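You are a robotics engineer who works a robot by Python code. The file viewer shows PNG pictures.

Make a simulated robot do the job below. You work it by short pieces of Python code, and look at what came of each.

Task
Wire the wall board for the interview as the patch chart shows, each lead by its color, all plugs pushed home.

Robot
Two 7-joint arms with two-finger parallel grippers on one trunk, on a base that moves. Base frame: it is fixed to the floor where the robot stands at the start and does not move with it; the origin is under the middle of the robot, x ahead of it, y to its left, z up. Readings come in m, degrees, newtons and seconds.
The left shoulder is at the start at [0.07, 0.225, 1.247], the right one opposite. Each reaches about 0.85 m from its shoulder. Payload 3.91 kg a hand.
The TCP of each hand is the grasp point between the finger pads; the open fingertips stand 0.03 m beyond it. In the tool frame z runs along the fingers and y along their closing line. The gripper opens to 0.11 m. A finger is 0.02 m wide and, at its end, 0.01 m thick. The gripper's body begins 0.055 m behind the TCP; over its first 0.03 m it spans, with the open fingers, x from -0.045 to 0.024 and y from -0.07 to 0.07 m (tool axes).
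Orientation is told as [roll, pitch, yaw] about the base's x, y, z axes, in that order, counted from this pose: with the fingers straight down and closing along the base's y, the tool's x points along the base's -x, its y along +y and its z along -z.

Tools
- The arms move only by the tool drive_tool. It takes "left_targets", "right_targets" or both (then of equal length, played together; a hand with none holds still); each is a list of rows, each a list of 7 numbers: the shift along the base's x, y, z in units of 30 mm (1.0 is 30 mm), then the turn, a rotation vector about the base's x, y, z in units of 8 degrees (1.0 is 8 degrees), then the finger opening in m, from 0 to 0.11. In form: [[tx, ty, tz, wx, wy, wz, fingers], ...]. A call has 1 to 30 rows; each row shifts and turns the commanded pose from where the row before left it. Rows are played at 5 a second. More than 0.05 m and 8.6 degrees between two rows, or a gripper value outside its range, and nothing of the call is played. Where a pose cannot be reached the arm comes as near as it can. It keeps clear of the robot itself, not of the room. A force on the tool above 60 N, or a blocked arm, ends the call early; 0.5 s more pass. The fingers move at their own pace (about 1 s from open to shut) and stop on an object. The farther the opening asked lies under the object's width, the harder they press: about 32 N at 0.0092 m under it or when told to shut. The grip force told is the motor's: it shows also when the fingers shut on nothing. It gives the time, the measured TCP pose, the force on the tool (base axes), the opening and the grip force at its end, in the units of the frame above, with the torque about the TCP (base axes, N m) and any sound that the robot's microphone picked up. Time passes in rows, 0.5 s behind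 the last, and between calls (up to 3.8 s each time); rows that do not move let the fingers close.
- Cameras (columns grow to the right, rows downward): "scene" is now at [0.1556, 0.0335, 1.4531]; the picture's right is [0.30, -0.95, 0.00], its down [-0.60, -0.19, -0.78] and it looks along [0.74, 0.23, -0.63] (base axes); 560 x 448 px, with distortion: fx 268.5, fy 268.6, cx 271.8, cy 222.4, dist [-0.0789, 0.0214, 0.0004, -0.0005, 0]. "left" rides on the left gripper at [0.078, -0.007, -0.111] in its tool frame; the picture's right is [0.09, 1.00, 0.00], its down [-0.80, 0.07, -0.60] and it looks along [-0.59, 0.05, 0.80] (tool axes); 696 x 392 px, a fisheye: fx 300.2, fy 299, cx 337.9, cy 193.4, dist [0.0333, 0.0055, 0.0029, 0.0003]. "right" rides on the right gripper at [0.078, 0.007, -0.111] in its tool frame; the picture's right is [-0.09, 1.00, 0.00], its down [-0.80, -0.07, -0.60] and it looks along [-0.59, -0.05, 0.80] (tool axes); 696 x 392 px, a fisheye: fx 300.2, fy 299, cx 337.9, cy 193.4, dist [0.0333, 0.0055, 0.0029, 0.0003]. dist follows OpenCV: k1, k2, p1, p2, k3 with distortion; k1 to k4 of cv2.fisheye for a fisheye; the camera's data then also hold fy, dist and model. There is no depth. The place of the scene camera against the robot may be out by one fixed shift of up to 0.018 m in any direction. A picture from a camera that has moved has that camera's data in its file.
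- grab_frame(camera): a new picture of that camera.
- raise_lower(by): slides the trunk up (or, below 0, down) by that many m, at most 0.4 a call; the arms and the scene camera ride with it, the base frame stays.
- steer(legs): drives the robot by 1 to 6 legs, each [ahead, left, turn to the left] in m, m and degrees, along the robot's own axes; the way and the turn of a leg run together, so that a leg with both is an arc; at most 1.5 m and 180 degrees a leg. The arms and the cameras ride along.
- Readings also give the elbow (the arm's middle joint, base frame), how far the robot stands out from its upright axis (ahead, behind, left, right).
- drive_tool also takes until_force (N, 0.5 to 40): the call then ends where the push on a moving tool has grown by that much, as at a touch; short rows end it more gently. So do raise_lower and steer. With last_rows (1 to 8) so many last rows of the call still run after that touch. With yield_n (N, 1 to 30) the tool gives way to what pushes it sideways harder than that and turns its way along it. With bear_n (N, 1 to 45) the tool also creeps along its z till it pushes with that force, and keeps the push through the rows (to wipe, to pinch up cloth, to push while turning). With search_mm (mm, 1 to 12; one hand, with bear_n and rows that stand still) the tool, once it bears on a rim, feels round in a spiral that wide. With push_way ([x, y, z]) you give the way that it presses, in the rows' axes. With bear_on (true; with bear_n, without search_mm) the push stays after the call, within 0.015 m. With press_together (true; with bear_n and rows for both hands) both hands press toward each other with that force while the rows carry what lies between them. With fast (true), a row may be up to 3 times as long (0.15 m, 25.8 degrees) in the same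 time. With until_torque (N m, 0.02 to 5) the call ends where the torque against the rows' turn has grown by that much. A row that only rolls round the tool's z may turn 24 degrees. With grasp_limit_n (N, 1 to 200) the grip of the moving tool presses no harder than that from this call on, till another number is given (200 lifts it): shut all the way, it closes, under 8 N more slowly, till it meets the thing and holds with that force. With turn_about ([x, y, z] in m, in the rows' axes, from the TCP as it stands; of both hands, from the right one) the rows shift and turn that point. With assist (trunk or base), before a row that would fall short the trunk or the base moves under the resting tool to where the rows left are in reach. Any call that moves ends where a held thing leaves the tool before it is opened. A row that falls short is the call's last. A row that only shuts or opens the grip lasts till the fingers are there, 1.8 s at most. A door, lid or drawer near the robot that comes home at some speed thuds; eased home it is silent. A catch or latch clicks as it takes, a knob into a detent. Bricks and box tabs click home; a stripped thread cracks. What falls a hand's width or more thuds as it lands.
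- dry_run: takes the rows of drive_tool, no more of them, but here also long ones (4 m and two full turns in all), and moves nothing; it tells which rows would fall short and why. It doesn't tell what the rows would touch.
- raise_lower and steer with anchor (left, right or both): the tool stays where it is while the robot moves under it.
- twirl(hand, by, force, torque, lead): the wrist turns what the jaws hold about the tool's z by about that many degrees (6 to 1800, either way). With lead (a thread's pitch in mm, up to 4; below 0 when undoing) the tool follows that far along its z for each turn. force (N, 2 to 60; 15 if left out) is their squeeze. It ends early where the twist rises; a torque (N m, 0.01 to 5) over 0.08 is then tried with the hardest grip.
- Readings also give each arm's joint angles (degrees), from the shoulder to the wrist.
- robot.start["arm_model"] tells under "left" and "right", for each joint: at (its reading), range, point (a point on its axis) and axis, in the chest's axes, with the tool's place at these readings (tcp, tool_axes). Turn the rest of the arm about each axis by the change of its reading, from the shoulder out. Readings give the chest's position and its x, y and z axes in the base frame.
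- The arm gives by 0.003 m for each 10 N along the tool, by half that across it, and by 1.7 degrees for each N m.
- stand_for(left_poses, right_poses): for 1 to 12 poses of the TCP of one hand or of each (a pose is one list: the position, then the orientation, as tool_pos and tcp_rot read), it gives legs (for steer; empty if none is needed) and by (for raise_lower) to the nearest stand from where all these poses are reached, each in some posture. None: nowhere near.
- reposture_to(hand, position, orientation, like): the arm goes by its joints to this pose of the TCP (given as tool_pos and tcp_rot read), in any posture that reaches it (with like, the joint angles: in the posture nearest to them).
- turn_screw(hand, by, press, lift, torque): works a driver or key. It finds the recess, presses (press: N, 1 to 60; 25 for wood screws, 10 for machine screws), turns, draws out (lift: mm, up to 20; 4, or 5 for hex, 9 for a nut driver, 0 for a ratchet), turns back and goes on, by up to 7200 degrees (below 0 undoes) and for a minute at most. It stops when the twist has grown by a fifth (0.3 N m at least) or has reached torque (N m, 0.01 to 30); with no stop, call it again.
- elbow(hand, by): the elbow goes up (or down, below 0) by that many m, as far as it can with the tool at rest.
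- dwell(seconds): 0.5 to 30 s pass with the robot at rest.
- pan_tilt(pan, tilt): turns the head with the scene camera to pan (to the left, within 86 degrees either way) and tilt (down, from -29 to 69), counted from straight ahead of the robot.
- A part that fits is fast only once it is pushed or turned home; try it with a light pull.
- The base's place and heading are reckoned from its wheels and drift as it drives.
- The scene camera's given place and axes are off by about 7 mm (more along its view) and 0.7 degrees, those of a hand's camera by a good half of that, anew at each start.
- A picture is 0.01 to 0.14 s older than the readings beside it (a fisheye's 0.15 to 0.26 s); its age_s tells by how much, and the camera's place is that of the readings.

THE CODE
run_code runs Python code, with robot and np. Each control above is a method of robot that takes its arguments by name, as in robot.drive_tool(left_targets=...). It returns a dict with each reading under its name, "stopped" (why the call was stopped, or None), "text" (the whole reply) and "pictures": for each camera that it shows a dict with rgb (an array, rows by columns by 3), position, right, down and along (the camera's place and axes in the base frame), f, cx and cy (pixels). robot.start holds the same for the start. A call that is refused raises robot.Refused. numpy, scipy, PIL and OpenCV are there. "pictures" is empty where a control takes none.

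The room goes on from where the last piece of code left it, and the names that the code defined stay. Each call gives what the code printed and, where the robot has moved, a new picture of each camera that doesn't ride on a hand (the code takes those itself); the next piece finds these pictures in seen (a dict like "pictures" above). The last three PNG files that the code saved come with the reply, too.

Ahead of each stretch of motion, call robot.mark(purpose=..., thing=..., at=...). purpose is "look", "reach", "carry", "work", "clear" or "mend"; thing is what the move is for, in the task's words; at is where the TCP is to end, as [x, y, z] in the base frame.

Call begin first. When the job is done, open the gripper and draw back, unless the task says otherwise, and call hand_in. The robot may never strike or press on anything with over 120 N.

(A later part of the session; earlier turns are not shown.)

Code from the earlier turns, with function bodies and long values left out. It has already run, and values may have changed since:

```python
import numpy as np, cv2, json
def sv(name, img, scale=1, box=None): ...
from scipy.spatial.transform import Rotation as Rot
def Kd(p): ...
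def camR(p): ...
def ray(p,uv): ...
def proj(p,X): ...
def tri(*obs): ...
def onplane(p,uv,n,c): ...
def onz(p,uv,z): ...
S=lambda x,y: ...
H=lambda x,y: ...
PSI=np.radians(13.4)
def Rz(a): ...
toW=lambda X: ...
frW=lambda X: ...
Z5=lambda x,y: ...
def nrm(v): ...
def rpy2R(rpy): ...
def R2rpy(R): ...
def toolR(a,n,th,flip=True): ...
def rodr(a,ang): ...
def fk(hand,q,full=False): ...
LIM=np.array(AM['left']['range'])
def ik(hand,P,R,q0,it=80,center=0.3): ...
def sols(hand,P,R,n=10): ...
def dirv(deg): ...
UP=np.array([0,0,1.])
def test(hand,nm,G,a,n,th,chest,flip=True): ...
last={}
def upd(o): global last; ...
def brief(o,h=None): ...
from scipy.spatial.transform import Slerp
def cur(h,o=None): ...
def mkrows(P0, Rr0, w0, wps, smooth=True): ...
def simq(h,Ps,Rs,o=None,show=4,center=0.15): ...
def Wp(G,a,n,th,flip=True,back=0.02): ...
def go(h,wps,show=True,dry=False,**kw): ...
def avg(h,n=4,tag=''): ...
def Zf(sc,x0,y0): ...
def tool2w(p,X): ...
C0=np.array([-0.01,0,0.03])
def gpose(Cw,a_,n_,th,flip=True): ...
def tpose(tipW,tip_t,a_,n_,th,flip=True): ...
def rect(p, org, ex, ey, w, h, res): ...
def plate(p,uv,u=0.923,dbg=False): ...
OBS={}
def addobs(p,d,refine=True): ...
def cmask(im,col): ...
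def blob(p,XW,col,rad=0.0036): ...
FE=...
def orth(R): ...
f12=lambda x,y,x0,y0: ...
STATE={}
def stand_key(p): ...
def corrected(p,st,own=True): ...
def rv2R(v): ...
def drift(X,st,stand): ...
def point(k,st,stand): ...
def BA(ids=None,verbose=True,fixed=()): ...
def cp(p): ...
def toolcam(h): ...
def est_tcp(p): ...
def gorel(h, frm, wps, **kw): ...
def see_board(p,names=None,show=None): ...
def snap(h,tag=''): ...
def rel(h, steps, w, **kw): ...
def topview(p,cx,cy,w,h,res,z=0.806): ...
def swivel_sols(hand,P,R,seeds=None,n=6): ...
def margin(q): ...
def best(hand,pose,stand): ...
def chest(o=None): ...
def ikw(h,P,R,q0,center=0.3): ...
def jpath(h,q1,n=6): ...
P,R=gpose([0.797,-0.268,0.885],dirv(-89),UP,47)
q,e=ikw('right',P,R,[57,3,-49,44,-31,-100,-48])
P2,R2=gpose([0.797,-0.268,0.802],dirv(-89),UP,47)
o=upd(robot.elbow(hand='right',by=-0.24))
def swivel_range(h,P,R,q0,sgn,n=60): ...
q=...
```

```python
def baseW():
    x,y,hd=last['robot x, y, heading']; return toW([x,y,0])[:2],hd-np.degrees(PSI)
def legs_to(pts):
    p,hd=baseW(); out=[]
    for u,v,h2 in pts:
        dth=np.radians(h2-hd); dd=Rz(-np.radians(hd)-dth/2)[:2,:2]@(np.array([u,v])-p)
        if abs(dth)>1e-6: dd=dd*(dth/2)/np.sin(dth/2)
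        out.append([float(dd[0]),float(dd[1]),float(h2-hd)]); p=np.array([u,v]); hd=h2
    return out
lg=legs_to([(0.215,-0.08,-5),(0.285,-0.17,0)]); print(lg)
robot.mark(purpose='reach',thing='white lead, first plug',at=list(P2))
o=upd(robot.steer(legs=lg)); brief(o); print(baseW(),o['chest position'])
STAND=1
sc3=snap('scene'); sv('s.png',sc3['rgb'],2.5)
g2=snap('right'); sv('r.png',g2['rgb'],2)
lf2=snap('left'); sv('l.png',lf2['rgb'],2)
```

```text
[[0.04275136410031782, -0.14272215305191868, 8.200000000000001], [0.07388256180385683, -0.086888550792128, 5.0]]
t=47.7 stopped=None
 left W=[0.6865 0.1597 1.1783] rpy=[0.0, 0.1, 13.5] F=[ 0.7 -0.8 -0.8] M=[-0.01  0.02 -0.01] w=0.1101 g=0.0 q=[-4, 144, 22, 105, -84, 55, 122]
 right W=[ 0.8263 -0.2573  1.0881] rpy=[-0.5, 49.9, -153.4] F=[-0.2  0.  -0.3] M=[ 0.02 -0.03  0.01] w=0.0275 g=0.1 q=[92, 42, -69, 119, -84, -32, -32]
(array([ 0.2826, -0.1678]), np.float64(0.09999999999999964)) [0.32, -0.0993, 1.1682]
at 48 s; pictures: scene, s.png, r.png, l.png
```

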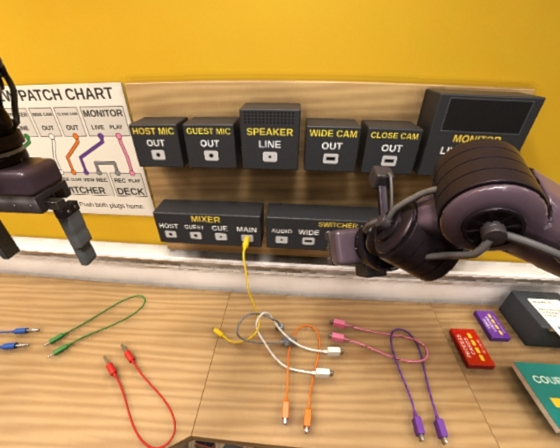

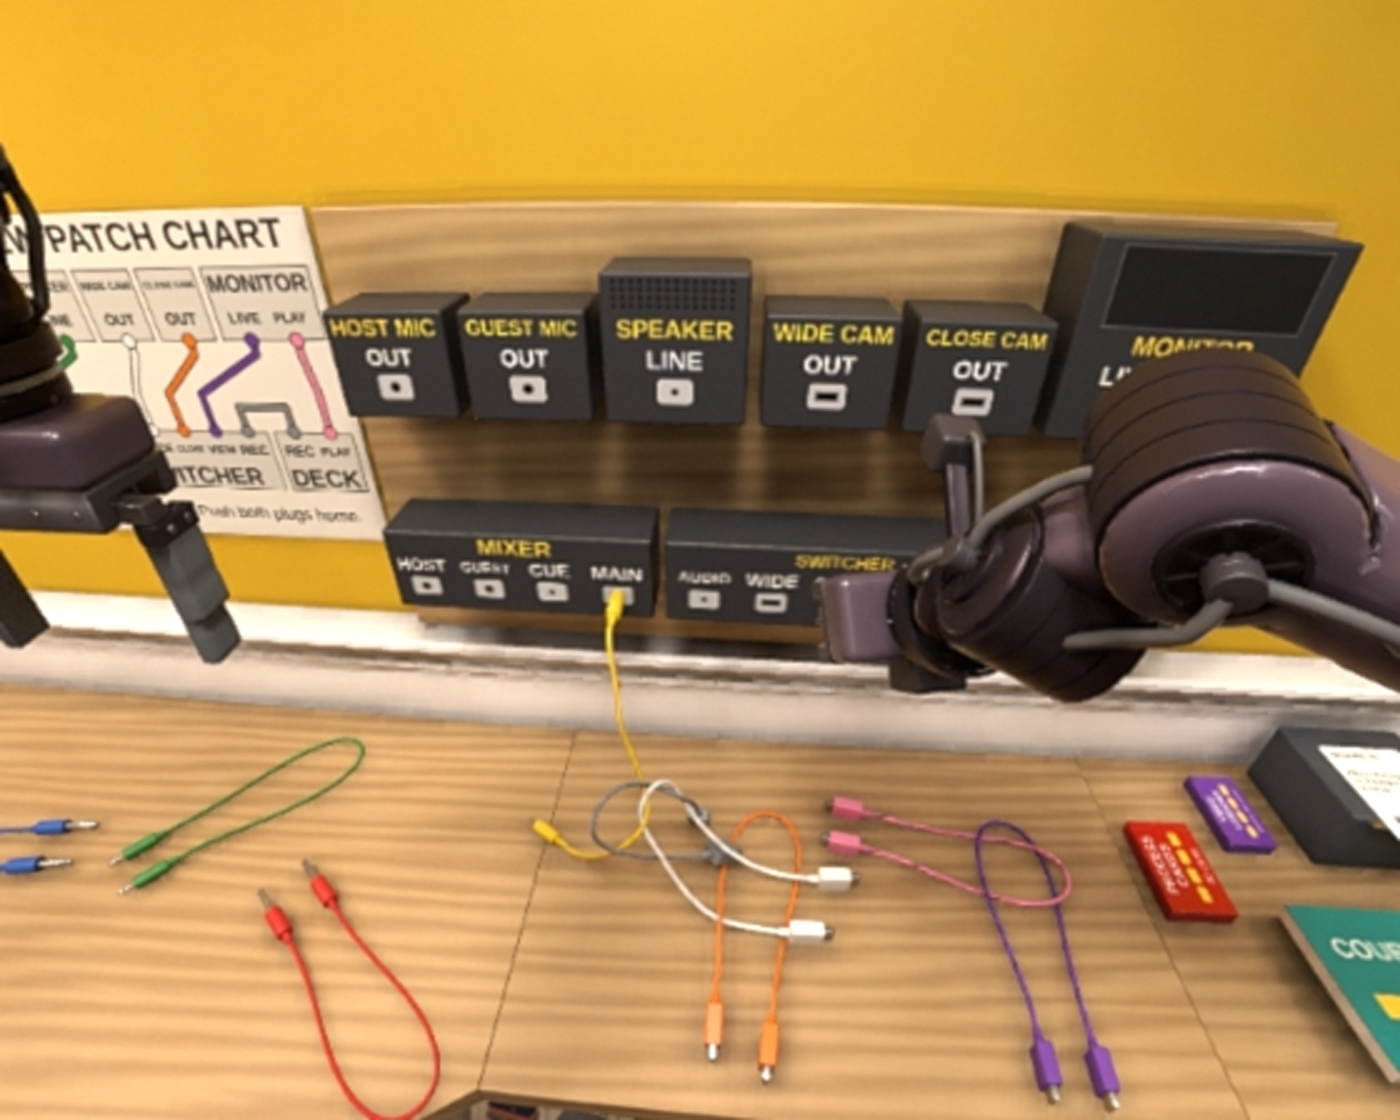

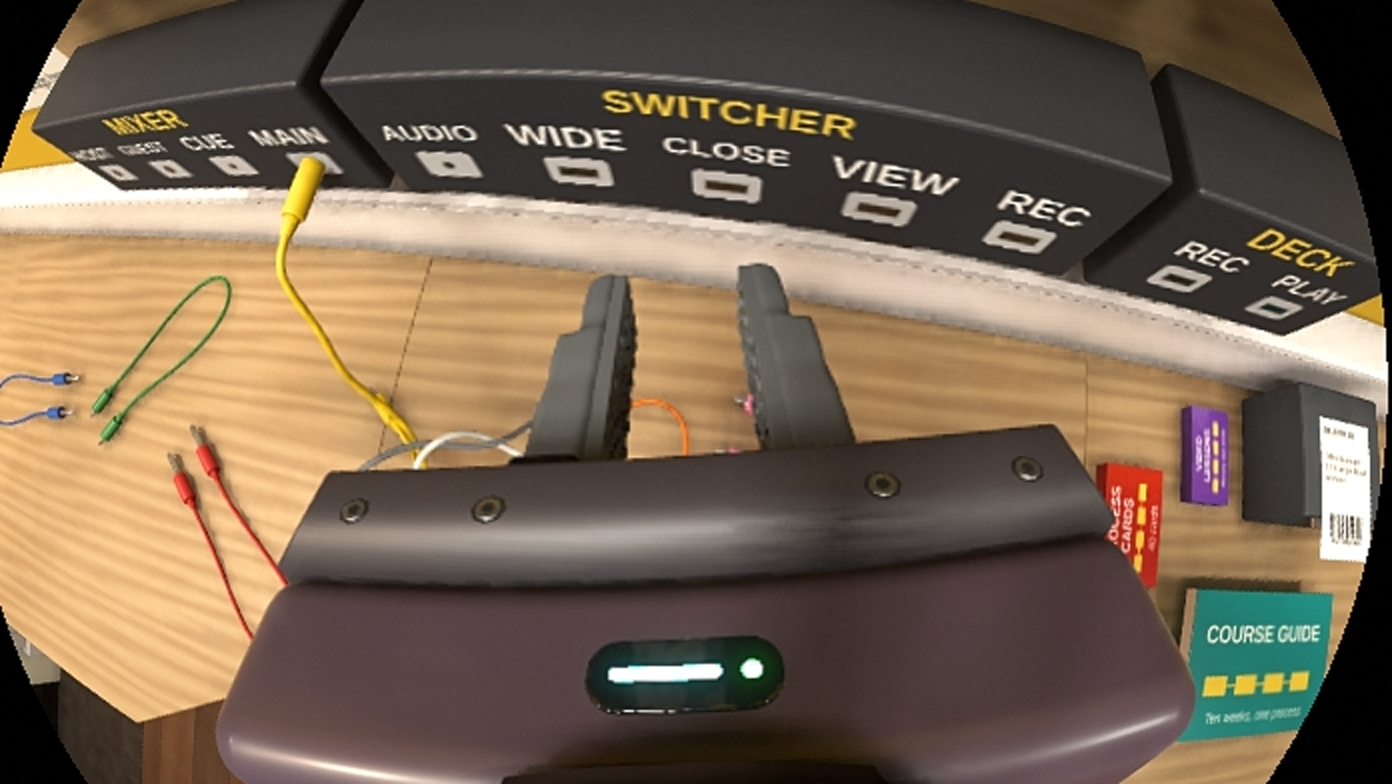

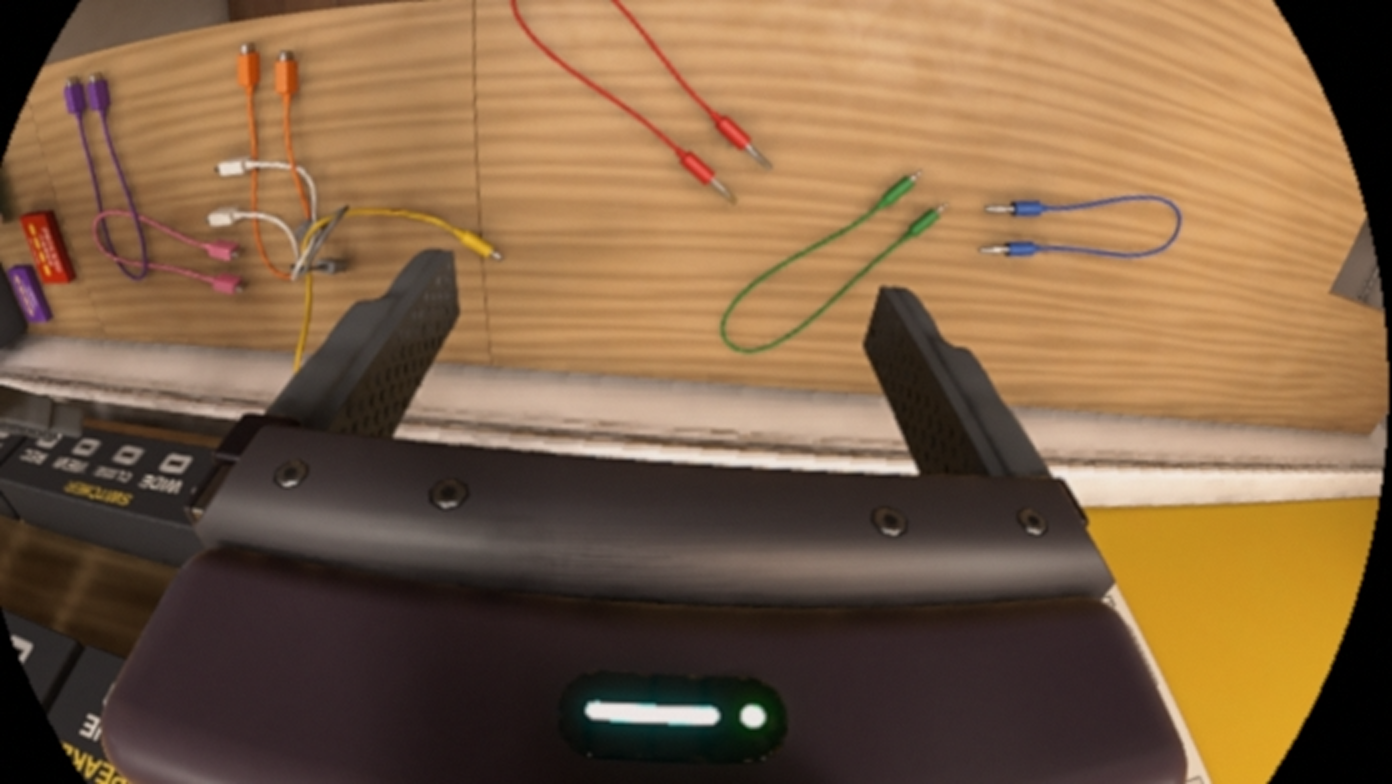

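```python
def add_blobs(p,names):
    q=corrected(p,STATE); ims=[]
    for k in names:
        uv,im=blob(q,point(k,STATE,p['stand']),FE[k][1]); ims.append(im)
        if uv is not None: OBS.setdefault(p['id'],{})[k]=uv
    return ims
sh=[]
for p in (sc3,g2,lf2): print(see_board(p,show=sh))
ims=add_blobs(sc3,['red1','red2','green1','green2','pink1','pink2','pur1','pur2'])+add_blobs(lf2,['red1','red2','green1','green2','blue1','blue2','pink1','pink2'])+add_blobs(g2,['red1','red2','green1','green2'])
def grid(ims,n):
    ims=ims+[ims[0]*0]*(-len(ims)%n); return np.vstack([np.hstack(ims[i:i+n]) for i in range(0,len(ims),n)])
sv('a.png',grid(ims,10)); sv('b.png',grid(sh,10),0.7)
st=BA()
def both(wl,wr):
    out={}
    for h,w in (('left',wl),('right',wr)):
        Pc,Rc=cur(h); out[h]=mkrows(Pc,Rc,last[h+'_grip_width'],w)[0]
    n=max(map(len,out.values()))
    for h in out: out[h]+= [[0,0,0,0,0,0,out[h][-1][6]]]*(n-len(out[h]))
    return dict(left_targets=out['left'],right_targets=out['right'])
W1c=drift(np.array([0.7967,-0.2675,0.8105]),STATE,1); print(W1c)
P,R=gpose([W1c[0],W1c[1]+0.002,0.89],dirv(-89),UP,47)
Pr,Rr=frW([0.76,-0.52,1.06]),cur('right')[1]
kw=both([(P,R,0.028)],[(Pr,Rr,0.028)]); print(len(kw['left_targets']),robot.dry_run(**kw)['text'])
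go('left',[(P,R,0.028),(P-[0,0,0.088],R,0.028)],dry=True)
```

```text
['host', 'guest', 'cue', 'audio', 'wide', 'hostmic', 'guestmic', 'speaker', 'widecam', 'closecam']
['host', 'guest', 'cue', 'audio', 'wide', 'close', 'view', 'srec', 'drec', 'dplay']
['wide', 'close', 'view']
m_right [-3.0184  2.274  -1.8259] [-0.1679  0.2116  0.0882] sd [0.2 0.5 0.7] [0.09 0.06 0.08]
m_left [1.9952 3.1573 6.4799] [ 0.1099  0.2468 -0.2602] sd [0.4 0.6 0.7] [0.15 0.11 0.09]
m_scene [ 1.5558  7.3047 10.2255] [-0.1746 -0.0007  0.1666] sd [1.3 2.4 1.1] [0.22 0.13 0.1 ]
s_1 [ 1.6398  0.563  -1.2502] [0.012  0.0038 0.2319] sd [0.4 0.5 0.4] [0.06 0.08 0.08]
board [ 0.9075 -0.0011  1.0333  1.2136 -0.0002 -0.0006] sd [0.0006 0.0017 0.0007 0.0007 0.0005 0.0012] fing [0.0093 0.0298 0.0005] table [0.7994]
rms {5: 0.3, 1: 0.2, 8: 0.2, 11: 0.1, 10: 0.2, 0: 0.3, 2: 0.1, 3: 0.5, 9: 0.2, 12: 0.3, 13: 0.3, 14: 0.2, 15: 0.2, 17: 0.4, 19: 0.2, 20: 0.3, 21: 0.2, 22: 0.4} misc 0.5
[ 0.7986 -0.2673  0.8092]
13 left hand would fall short: row 5, 6, 7, 8, 9, 10, 11, 12, 13 (row 5: joint 5, 7 at its end (1 is at the shoulder); short by 0.023 m and 5.0 degrees; another posture of the arm reaches the last pose; with assist the robot looks for a place from which the rows are in reach)
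16 left hand would fall short: row 5, 6, 7, 8, 9, 10, 11, 12, 13, 14 (row 5: joint 5, 7 at its end (1 is at the shoulder); short by 0.023 m and 5.0 degrees; another posture of the arm reaches the last pose; with assist the robot looks for a place from which the rows are in reach)
0 [ -3 146  19 105 -80  57 123] 0.0 elb [0.39 0.21 1.42]
4 [-31 139  44 105 -71  55 172] 0.0029 elb [0.49 0.24 1.37]
5 [-51 134  68 101 -83  45 172] 0.0352 elb [0.53 0.26 1.3 ]
6 [-66 134  86  99 -84  37 172] 0.1106 elb [0.56 0.25 1.26]
7 [-66 137  88  98 -82  35 172] 0.2031 elb [0.57 0.24 1.26]
8 [-66 139  90  98 -78  33 172] 0.3051 elb [0.57 0.23 1.27]
9 [-66 142  93  98 -75  29 172] 0.4083 elb [0.58 0.22 1.27]
10 [-66 146  95  97 -73  24 172] 0.5104 elb [0.59 0.21 1.28]
11 [-66 147  97  97 -72  19 172] 0.6043 elb [0.59 0.2  1.28]
12 [-66 147  99  96 -72  14 172] 0.6942 elb [0.59 0.2  1.28]
13 [-66 147 101  96 -72   9 172] 0.7825 elb [0.59 0.2  1.28]
14 [-66 147  99  97 -71   7 172] 0.8038 elb [0.59 0.2  1.28]
15 [-66 147  96  97 -69   6 172] 0.8239 elb [0.59 0.2  1.28]
16 [-66 147  94  97 -67   4 172] 0.8446 elb [0.59 0.2  1.28]
at 48 s; pictures: scene, a.png, b.png
```

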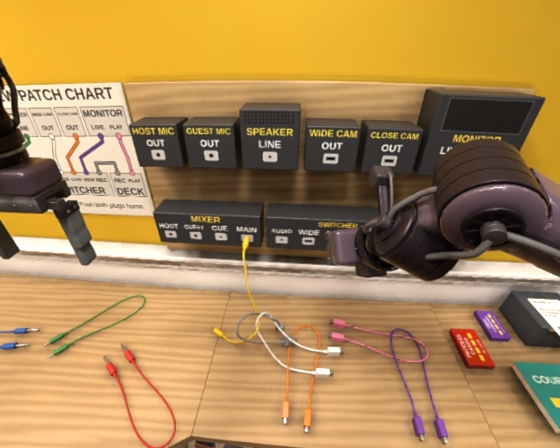

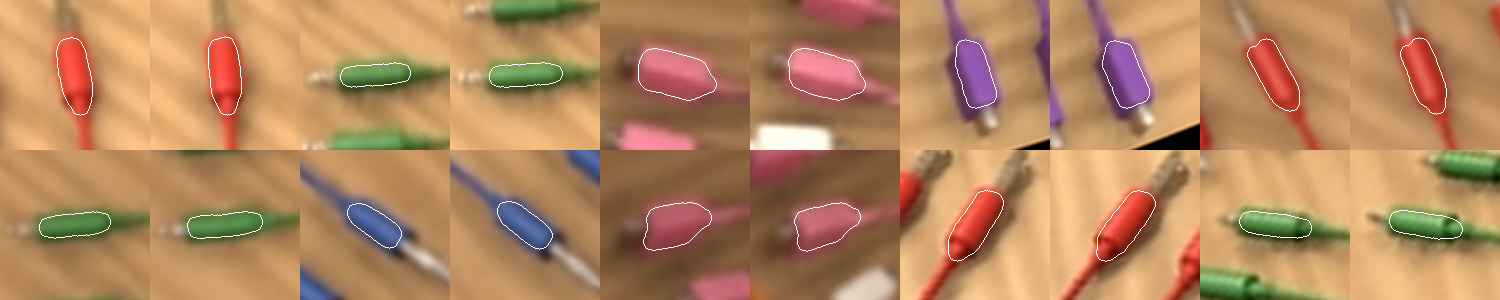

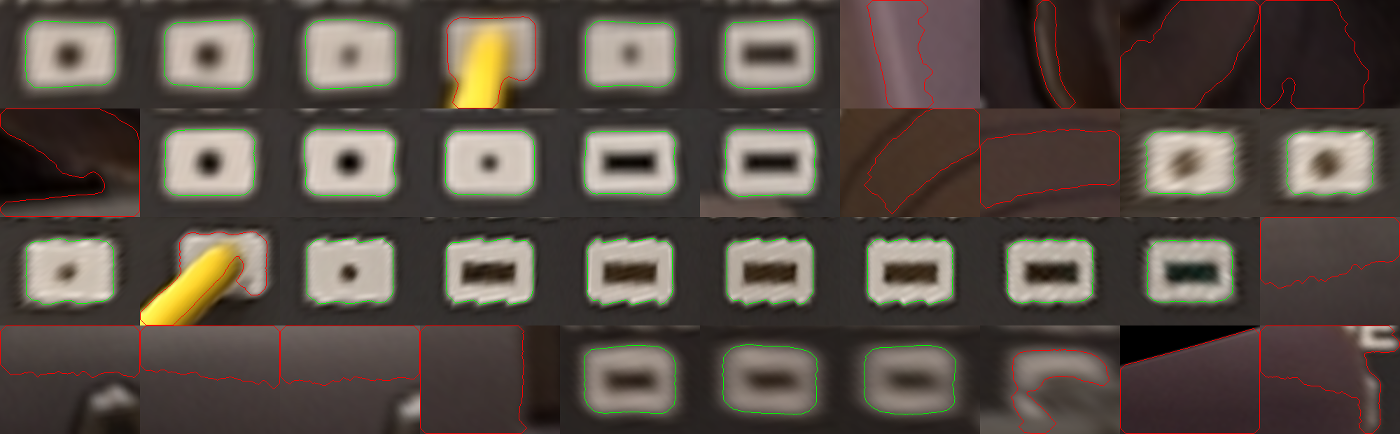

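```python
def path(P0,Rr0,wps,vmax=0.04,wmax=8.2,ease=True,round_=True):
    """wps: dicts P,R,w, optional tw (extra twist about tool z, deg), v (max step), returns dense rows"""
    Ps=[P0];Rs=[Rr0];ws=[None];cost=[0]
    for wp in wps:
        Pa,Ra=Ps[-1],Rs[-1]; tw=np.radians(wp.get('tw',0)); Rb=wp['R']@Rz(-tw); rv=Rot.from_matrix(Rb@Ra.T).as_rotvec()
        for s in np.linspace(0,1,61)[1:]:
            Ps.append(Pa+(wp['P']-Pa)*s); Rs.append(rv2R(rv*s)@Ra@Rz(tw*s)); ws.append(wp['w'])
            cost.append(cost[-1]+max(np.linalg.norm(Ps[-1]-Ps[-2])/wp.get('v',vmax),np.degrees(np.linalg.norm(Rot.from_matrix(Rs[-1]@Rs[-2].T).as_rotvec()))/wp.get('wm',wmax),wp.get('n',0)/60,1e-6))
    cost=np.array(cost); n=int(np.ceil(cost[-1]-1e-6)); ts=np.linspace(0,cost[-1],n+1)
    fi=np.interp(ts,cost,np.arange(len(cost))); sl=Slerp(np.arange(len(cost)),Rot.from_matrix(np.array(Rs)))
    Pn=np.array([np.interp(fi,np.arange(len(cost)),np.array(Ps)[:,j]) for j in range(3)]).T; Rn=sl(np.clip(fi,0,len(cost)-1)).as_matrix()
    rows=[list(map(float,np.r_[(Pn[i]-Pn[i-1])/0.03,np.degrees(Rot.from_matrix(Rn[i]@Rn[i-1].T).as_rotvec())/8,ws[int(np.ceil(fi[i]-1e-6))]])) for i in range(1,n+1)]
    return rows,Pn,Rn
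def W(P,R,w,**k): return dict(P=np.array(P,float),R=R,w=w,**k)
def coarse(rows,Pn,Rn,m=30):
    if len(rows)<=m: return rows
    ix=np.unique(np.linspace(0,len(Pn)-1,m+1).round().astype(int))
    return [list(map(float,np.r_[(Pn[j]-Pn[i])/0.03,np.degrees(Rot.from_matrix(Rn[j]@Rn[i].T).as_rotvec())/8,rows[j-1][6]])) for i,j in zip(ix[:-1],ix[1:])]
def plan(h,wps,frm=None,show=6,**k):
    frm=frm or cur(h); rows,Pn,Rn=path(frm[0],frm[1],wps,**k)
    print(len(rows),'rows;',robot.dry_run(**{h+'_targets':coarse(rows,Pn,Rn)})['text'])
    if show: simq(h,Pn,Rn,show=show)
    return rows
def play(rows_l=None,rows_r=None,show=True,**kw):
    d={}
    if rows_l: d['left']=list(rows_l)
    if rows_r: d['right']=list(rows_r)
    n=max(map(len,d.values()))
    for h in d: d[h]+=[[0,0,0,0,0,0,d[h][-1][6]]]*(n-len(d[h]))
    k=int(np.ceil(n/30)); cuts=np.linspace(0,n,k+1).round().astype(int)
    for i,j in zip(cuts[:-1],cuts[1:]):
        o=upd(robot.drive_tool(**{h+'_targets':d[h][i:j] for h in d},**kw))
        if o['stopped']: break
    if show: brief(o,list(d)[0] if len(d)==1 else None)
    return o
for tw in (-270,270):
    rows=plan('left',[W(P,R,0.028,tw=tw)])
q,e=ikw('left',P,R,[74,21,-96,79,-36,13,-120]); print(q,e); jpath('left',q)
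```

```text
16 rows; left hand would fall short: row 4, 5, 6, 7, 8, 9, 10, 11, 12, 13, 14, 15, 16 (row 4: joint 5, 7 at its end (1 is at the shoulder); short by 0.016 m and 4.0 degrees; another posture of the arm reaches the last pose; with assist the robot looks for a place from which the rows are in reach)
0 [ -3 146  19 105 -80  57 123] 0.0 elb [0.39 0.21 1.42]
4 [-21 125  50 123 -74  29 172] 0.0409 elb [0.43 0.29 1.34]
5 [-38 120  67 125 -77  20 172] 0.0913 elb [0.46 0.3  1.3 ]
6 [-50 119  78 127 -75  14 172] 0.1383 elb [0.48 0.31 1.27]
7 [-62 119  87 127 -73   8 172] 0.1771 elb [0.5  0.31 1.24]
8 [-66 121  91 127 -70   3 172] 0.2524 elb [0.51 0.3  1.24]
9 [-66 123  89 126 -65   0 172] 0.315 elb [0.52 0.29 1.24]
10 [-66 126  88 124 -60  -1 172] 0.3786 elb [0.53 0.28 1.25]
11 [-66 130  88 122 -57  -2 172] 0.4487 elb [0.54 0.27 1.25]
12 [-66 134  89 118 -56  -1 172] 0.5248 elb [0.56 0.25 1.26]
13 [-66 139  92 114 -58   0 172] 0.6039 elb [0.57 0.23 1.27]
14 [-66 145  95 109 -62   2 172] 0.6809 elb [0.59 0.21 1.28]
15 [-66 147  99 102 -67   5 172] 0.7382 elb [0.59 0.2  1.28]
16 [-66 147 101  96 -72   9 172] 0.7836 elb [0.59 0.2  1.28]
34 rows; left hand would fall short: row 26, 27, 28, 29, 30 (row 26: joint 1, 2 at its end (1 is at the shoulder); short by 0.016 m and 8.0 degrees; another posture of the arm reaches the last pose; with assist the robot looks for a place from which the rows are in reach)
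0 [ -3 146  19 105 -80  57 123] 0.0 elb [0.39 0.21 1.42]
6 [-10 142  26 111 -64  55  97] 0.0 elb [0.41 0.23 1.4 ]
12 [-22 139  35 114 -50  48  65] 0.0 elb [0.46 0.24 1.38]
18 [-36 141  41 113 -36  40  28] 0.0 elb [0.51 0.23 1.36]
24 [-49 147  44 109 -23  32 -13] 0.0 elb [0.56 0.21 1.33]
25 [-52 147  46 107 -22  31 -21] 0.0024 elb [0.57 0.2  1.32]
26 [-56 147  49 106 -23  29 -30] 0.006 elb [0.58 0.2  1.3 ]
27 [-59 147  51 105 -23  28 -39] 0.0103 elb [0.58 0.2  1.29]
28 [-63 147  54 103 -24  27 -48] 0.0162 elb [0.59 0.2  1.28]
29 [-66 147  56 102 -24  25 -56] 0.0271 elb [0.6  0.2  1.26]
30 [-66 147  56 100 -21  25 -64] 0.058 elb [0.6  0.2  1.26]
31 [-66 147  55  99 -18  24 -71] 0.0888 elb [0.6  0.2  1.26]
32 [-66 147  54  98 -14  24 -78] 0.1198 elb [0.6  0.2  1.26]
33 [-66 147  53  97 -11  23 -85] 0.1509 elb [0.6  0.2  1.26]
34 [-66 147  52  96  -8  22 -92] 0.1822 elb [0.6  0.2  1.26]
[  82.8339   27.8135  -92.2061   89.4319  -42.1051   15.2494 -114.2455] 6.335738387808816e-16
0.0 tip [0.683 0.158 1.149] cam [0.605 0.157 1.291] wrist [0.683 0.157 1.369] elb [0.391 0.222 1.415]
0.17 tip [0.696 0.237 1.116] cam [0.603 0.309 1.226] wrist [0.654 0.294 1.324] elb [0.342 0.299 1.342]
0.33 tip [0.727 0.246 1.04 ] cam [0.656 0.372 1.11 ] wrist [0.658 0.353 1.219] elb [0.34  0.344 1.245]
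0.5 tip [0.779 0.168 0.966] cam [0.763 0.321 1.016] wrist [0.708 0.316 1.113] elb [0.386 0.352 1.154]
0.67 tip [0.824 0.024 0.925] cam [0.864 0.164 0.996] wrist [0.774 0.198 1.051] elb [0.468 0.323 1.099]
0.83 tip [ 0.83  -0.14   0.913] cam [ 0.881 -0.045  1.032] wrist [0.809 0.039 1.039] elb [0.558 0.261 1.094]
1.0 tip [ 0.799 -0.272  0.897] cam [ 0.798 -0.222  1.051] wrist [ 0.796 -0.111  1.047] elb [0.626 0.176 1.133]
at 48 s; pictures: scene
```

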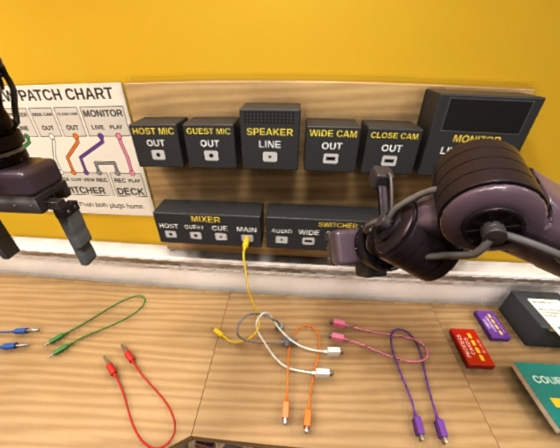

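```python
Pm,Rm=gpose([0.70,-0.22,0.96],dirv(-89),UP,47)
q,e=ikw('left',Pm,Rm,[74,21,-96,79,-36,13,-120]); print(q,e); jpath('left',q,8)
rr=plan('right',[W(Pr,Rr,0.028)])
```

```text
[  83.1737   44.6236  -81.5851  117.8068  -49.8665    9.8969 -103.1745] 3.9066011280117073e-16
0.0 tip [0.683 0.158 1.149] cam [0.605 0.157 1.291] wrist [0.683 0.157 1.369] elb [0.391 0.222 1.415]
0.12 tip [0.68  0.213 1.127] cam [0.593 0.261 1.253] wrist [0.655 0.243 1.343] elb [0.35  0.275 1.372]
0.25 tip [0.685 0.232 1.083] cam [0.607 0.326 1.188] wrist [0.64  0.294 1.289] elb [0.328 0.315 1.314]
0.38 tip [0.703 0.21  1.035] cam [0.655 0.338 1.119] wrist [0.646 0.305 1.225] elb [0.331 0.342 1.25 ]
0.5 tip [0.73  0.15  0.996] cam [0.723 0.292 1.072] wrist [0.67  0.274 1.168] elb [0.358 0.353 1.19 ]
0.62 tip [0.753 0.061 0.976] cam [0.786 0.193 1.061] wrist [0.7   0.208 1.13 ] elb [0.405 0.349 1.145]
0.75 tip [ 0.758 -0.043  0.972] cam [0.81  0.062 1.082] wrist [0.721 0.12  1.115] elb [0.464 0.329 1.121]
0.88 tip [ 0.74  -0.144  0.974] cam [ 0.779 -0.072  1.112] wrist [0.721 0.023 1.115] elb [0.526 0.295 1.121]
1.0 tip [ 0.7   -0.227  0.967] cam [ 0.699 -0.177  1.121] wrist [ 0.697 -0.066  1.117] elb [0.58  0.251 1.144]
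7 rows; every row is in reach
0 [ 98  43 -76 118 -79 -30 -32] 0.0 elb [ 0.59 -0.58  1.2 ]
6 [ 85  95 -69 132 -56  -9 -67] 0.0 elb [ 0.35 -0.7   1.18]
7 [ 81 102 -67 131 -51  -4 -73] 0.0 elb [ 0.31 -0.69  1.18]
at 48 s; pictures: scene
```

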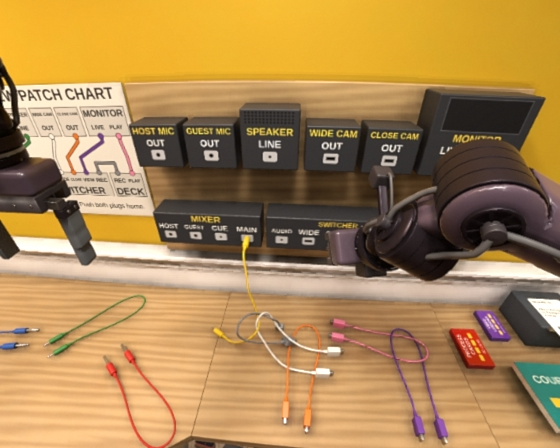

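```python
Pr,Rr=gpose([0.78,-0.46,1.02],dirv(45),UP,50)
rr=plan('right',[W(Pr,Rr,0.028)])
robot.mark(purpose='clear',thing='room for the left hand',at=list(Pr))
o=play([[0,0,0,0,0,0,0.03]],rr)
Pm,Rm=gpose([0.68,-0.22,0.97],dirv(-89),UP,47)
q,e=ikw('left',Pm,Rm,[74,21,-96,79,-36,13,-120]); print(q,e)
robot.mark(purpose='reach',thing='white lead, first plug',at=list(P-[0,0,0.088]))
o=upd(robot.reposture_to(hand='left',position=list(map(float,Pm)),orientation=list(map(float,R2rpy(Rm))),like=list(map(float,q)))); brief(o,'left')
h1=snap('left'); sv('l.png',h1['rgb'],2)
g3=snap('right'); sv('r.png',g3['rgb'],2)
rows=plan('left',[W(P,R,0.028),W(P-[0,0,0.088],R,0.028)])
```

```text
6 rows; every row is in reach
0 [ 98  43 -76 118 -79 -30 -32] 0.0 elb [ 0.59 -0.58  1.2 ]
6 [ 76  95 -67 120 -48  19 -99] 0.0 elb [ 0.35 -0.7   1.18]
t=50.0 stopped=None
 left W=[0.6853 0.1588 1.1797] rpy=[-0.1, 0.4, 13.5] F=[-0.4 -0.2 -0.4] M=[-0.03 -0.01  0.01] w=0.0299 g=0.0 q=[-4, 144, 22, 105, -84, 55, 122]
 right W=[ 0.7669 -0.4728  1.0485] rpy=[0.3, 50.1, -121.2] F=[-1.2  0.8 -0.9] M=[0.04 0.   0.  ] w=0.0275 g=0.1 q=[74, 97, -65, 121, -47, 20, -99]
 left joints allow a turn about the tool's z of: [290.0, -50.0] | right joints allow a turn about the tool's z of: [270.0, -70.0]
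[  83.0296   45.8852  -80.2384  121.6526  -50.5158    8.8731 -100.6369] 5.924920229360418e-16
t=55.4 stopped=None
 left W=[ 0.6799 -0.2058  0.9978] rpy=[-0.2, 46.9, 104.2] F=[ 1.  -0.2 -1.3] M=[ 0.01 -0.02  0.02] w=0.0299 g=0.1 q=[83, 46, -80, 123, -50, 8, -100]
6 rows; every row is in reach
0 [  83   46  -80  122  -50    9 -101] 0.0 elb [0.57 0.25 1.15]
6 [  74   25  -95   81  -36   14 -123] 0.0 elb [0.62 0.16 1.09]
at 55 s; pictures: scene, l.png, r.png
```

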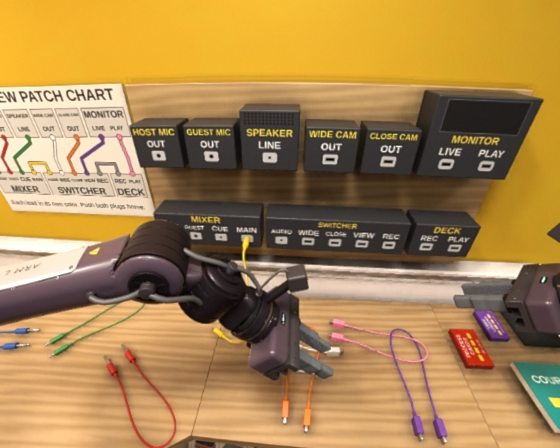

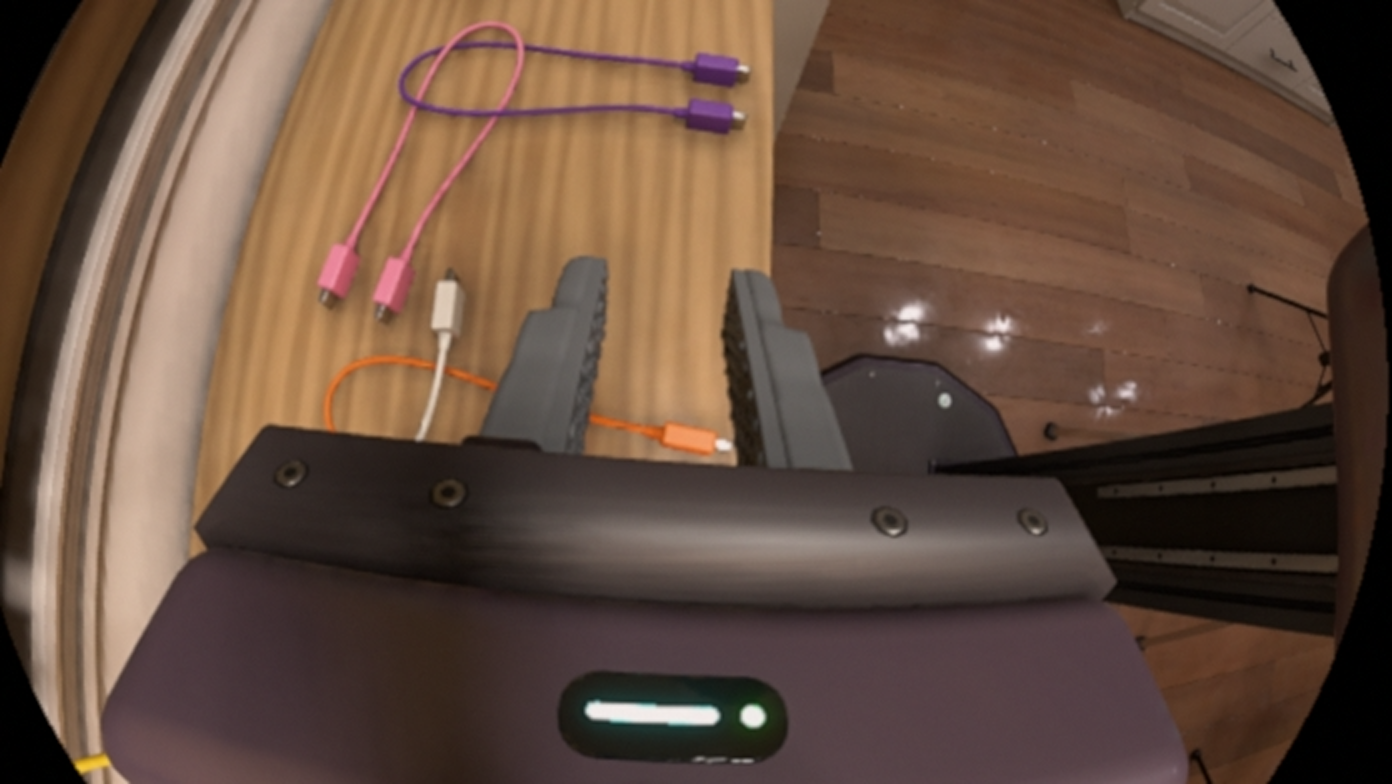

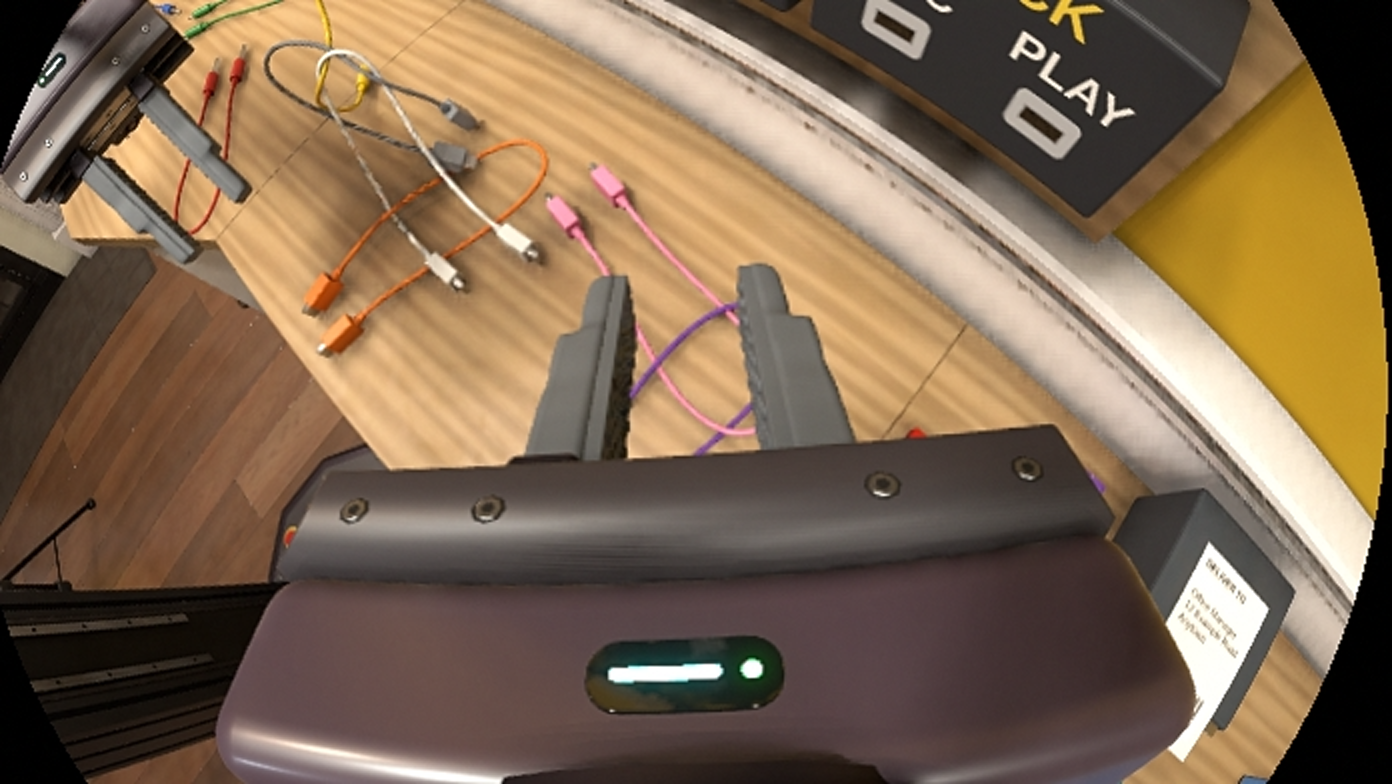

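```python
sc4=snap('scene'); print(see_board(sc4),see_board(g3))
ims=add_blobs(h1,['pink1','pink2','pur1','pur2'])+add_blobs(g3,['pink1','pink2','red1','red2']); st=BA(verbose=False)
P,R=gpose([W1c[0],W1c[1]+0.002,0.865],dirv(-89),UP,47)
Pc,Rc=est_tcp(h1)
rows=path(Pc,Rc,[W(P+[0,0,0.06],R,0.025),W(P,R,0.025,v=0.025)])[0]
o=play(rows)
h2=snap('left'); sv('l.png',h2['rgb'],6,(220,90,450,235))
g4=snap('right'); sv('r.png',g4['rgb'],5,(60,0,340,200))
```

```text
['guest', 'cue', 'audio', 'wide', 'close', 'view', 'srec', 'drec', 'dplay', 'hostmic', 'guestmic', 'speaker', 'widecam', 'closecam', 'live', 'mplay'] ['drec', 'dplay']
t=57.0 stopped=None
 left W=[ 0.7987 -0.2502  0.8914] rpy=[0.0, 46.8, 104.3] F=[0.5 0.7 0.2] M=[ 0.    0.   -0.01] w=0.0247 g=0.1 q=[77, 27, -89, 88, -44, 13, -119]
 left joints allow a turn about the tool's z of: [90.0, -310.0]
at 57 s; pictures: scene, l.png, r.png
```

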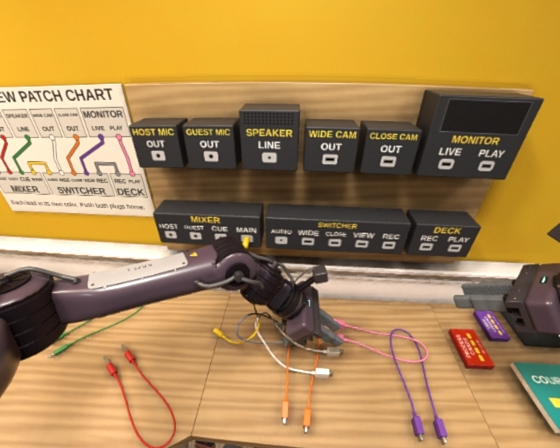

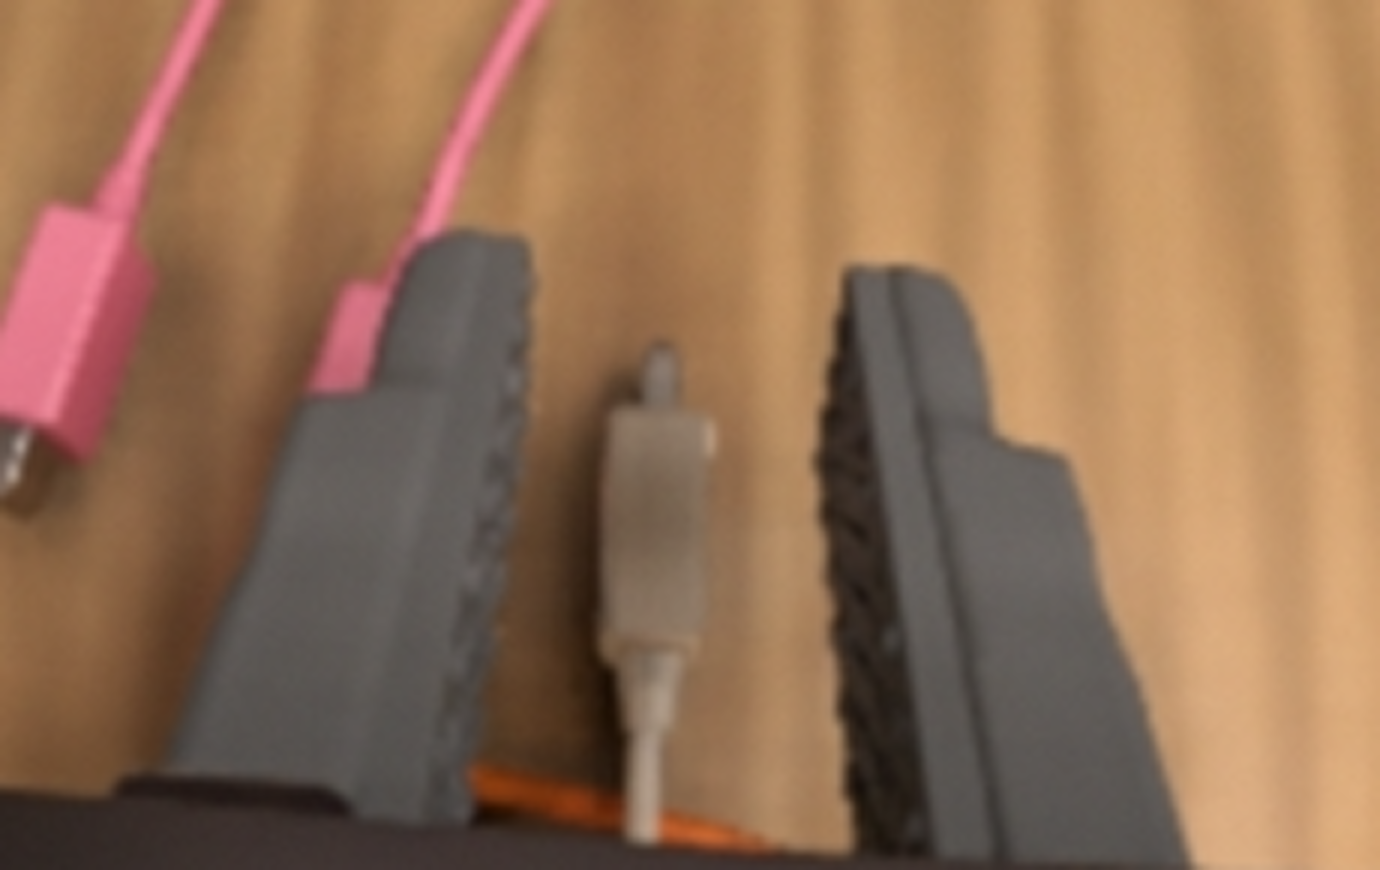

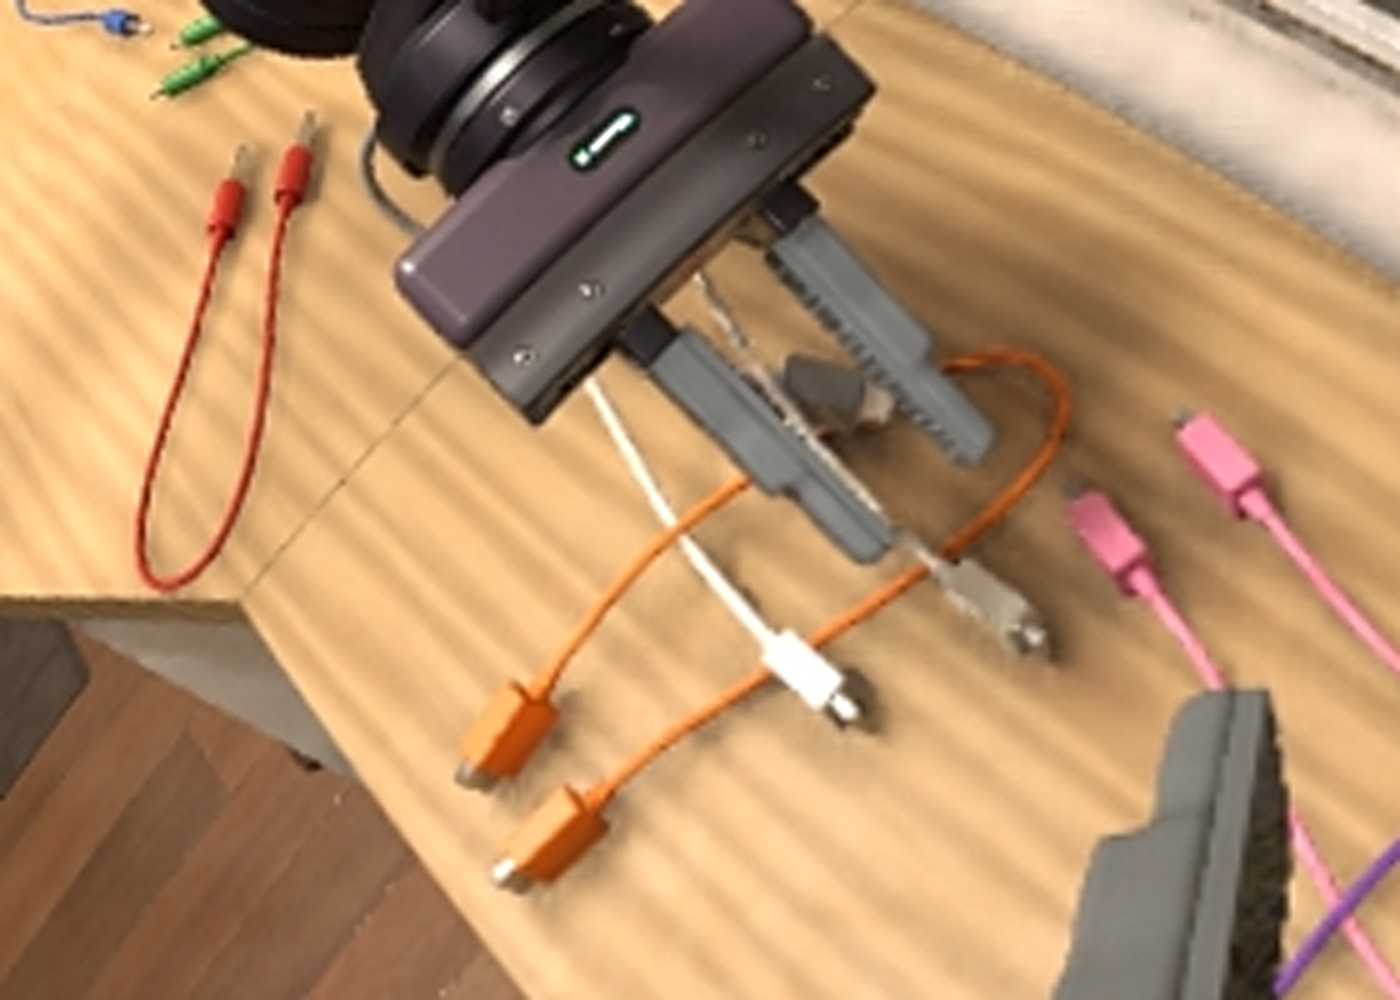

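```python
def tablez(): return drift(np.array([0.8,-0.2,STATE['table'][0]]),STATE,STAND)[2]
TZ=tablez(); print(TZ)
z6=Zf(6,220,90); Hc=cp(h2)
pts={nm:toW(onz(Hc,z6(*q),TZ+z)) for nm,q,z in [('fl',(608,412),.021),('fr',(714,418),.021),('rl',(601,640),.021),('rr',(699,645),.021),('tip',(662,340),.0175)]}
print(pts)
f_=(pts['fl']+pts['fr'])/2; r_=(pts['rl']+pts['rr'])/2; a_=nrm(f_-r_); print(np.linalg.norm(f_-r_),np.degrees(np.arctan2(a_[1],a_[0])),np.linalg.norm(pts['fl']-pts['fr']))
Cg=f_-0.0168*a_; Cg[2]=TZ+0.0025
P,R=gpose(Cg,a_,UP,47); print(Cg)
rows=path(*est_tcp(h2),[W(P+[0,0,0.03],R,0.025,v=0.02),W(P,R,0.025,v=0.01)])[0]
o=play(rows)
h3=snap('left'); P_,R_=est_tcp(h3); print('C0',toW(P_+R_@C0))
sv('l.png',h3['rgb'],6,(220,90,450,235))
g5=snap('right'); sv('r.png',g5['rgb'],5,(60,0,340,200))
```

```text
0.7989922558906364
{'fl': array([ 0.8051, -0.2807,  0.82  ]), 'fr': array([ 0.7929, -0.2812,  0.82  ]), 'rl': array([ 0.8034, -0.2541,  0.82  ]), 'rr': array([ 0.7925, -0.2546,  0.82  ]), 'tip': array([ 0.7996, -0.2913,  0.8165])}
0.02661508632480661 -87.76225578371205 0.012187850369253638
[ 0.7983 -0.2641  0.8015]
t=58.4 stopped=None
 left W=[ 0.7969 -0.2482  0.8294] rpy=[0.1, 47.2, 106.0] F=[ 0.6 -0.   0.3] M=[ 0.    0.01 -0.02] w=0.0247 g=0.1 q=[71, 26, -92, 84, -38, 11, -123]
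 left joints allow a turn about the tool's z of: [80.0, -330.0]
C0 [ 0.798  -0.2637  0.8018]
at 59 s; pictures: scene, l.png, r.png
```

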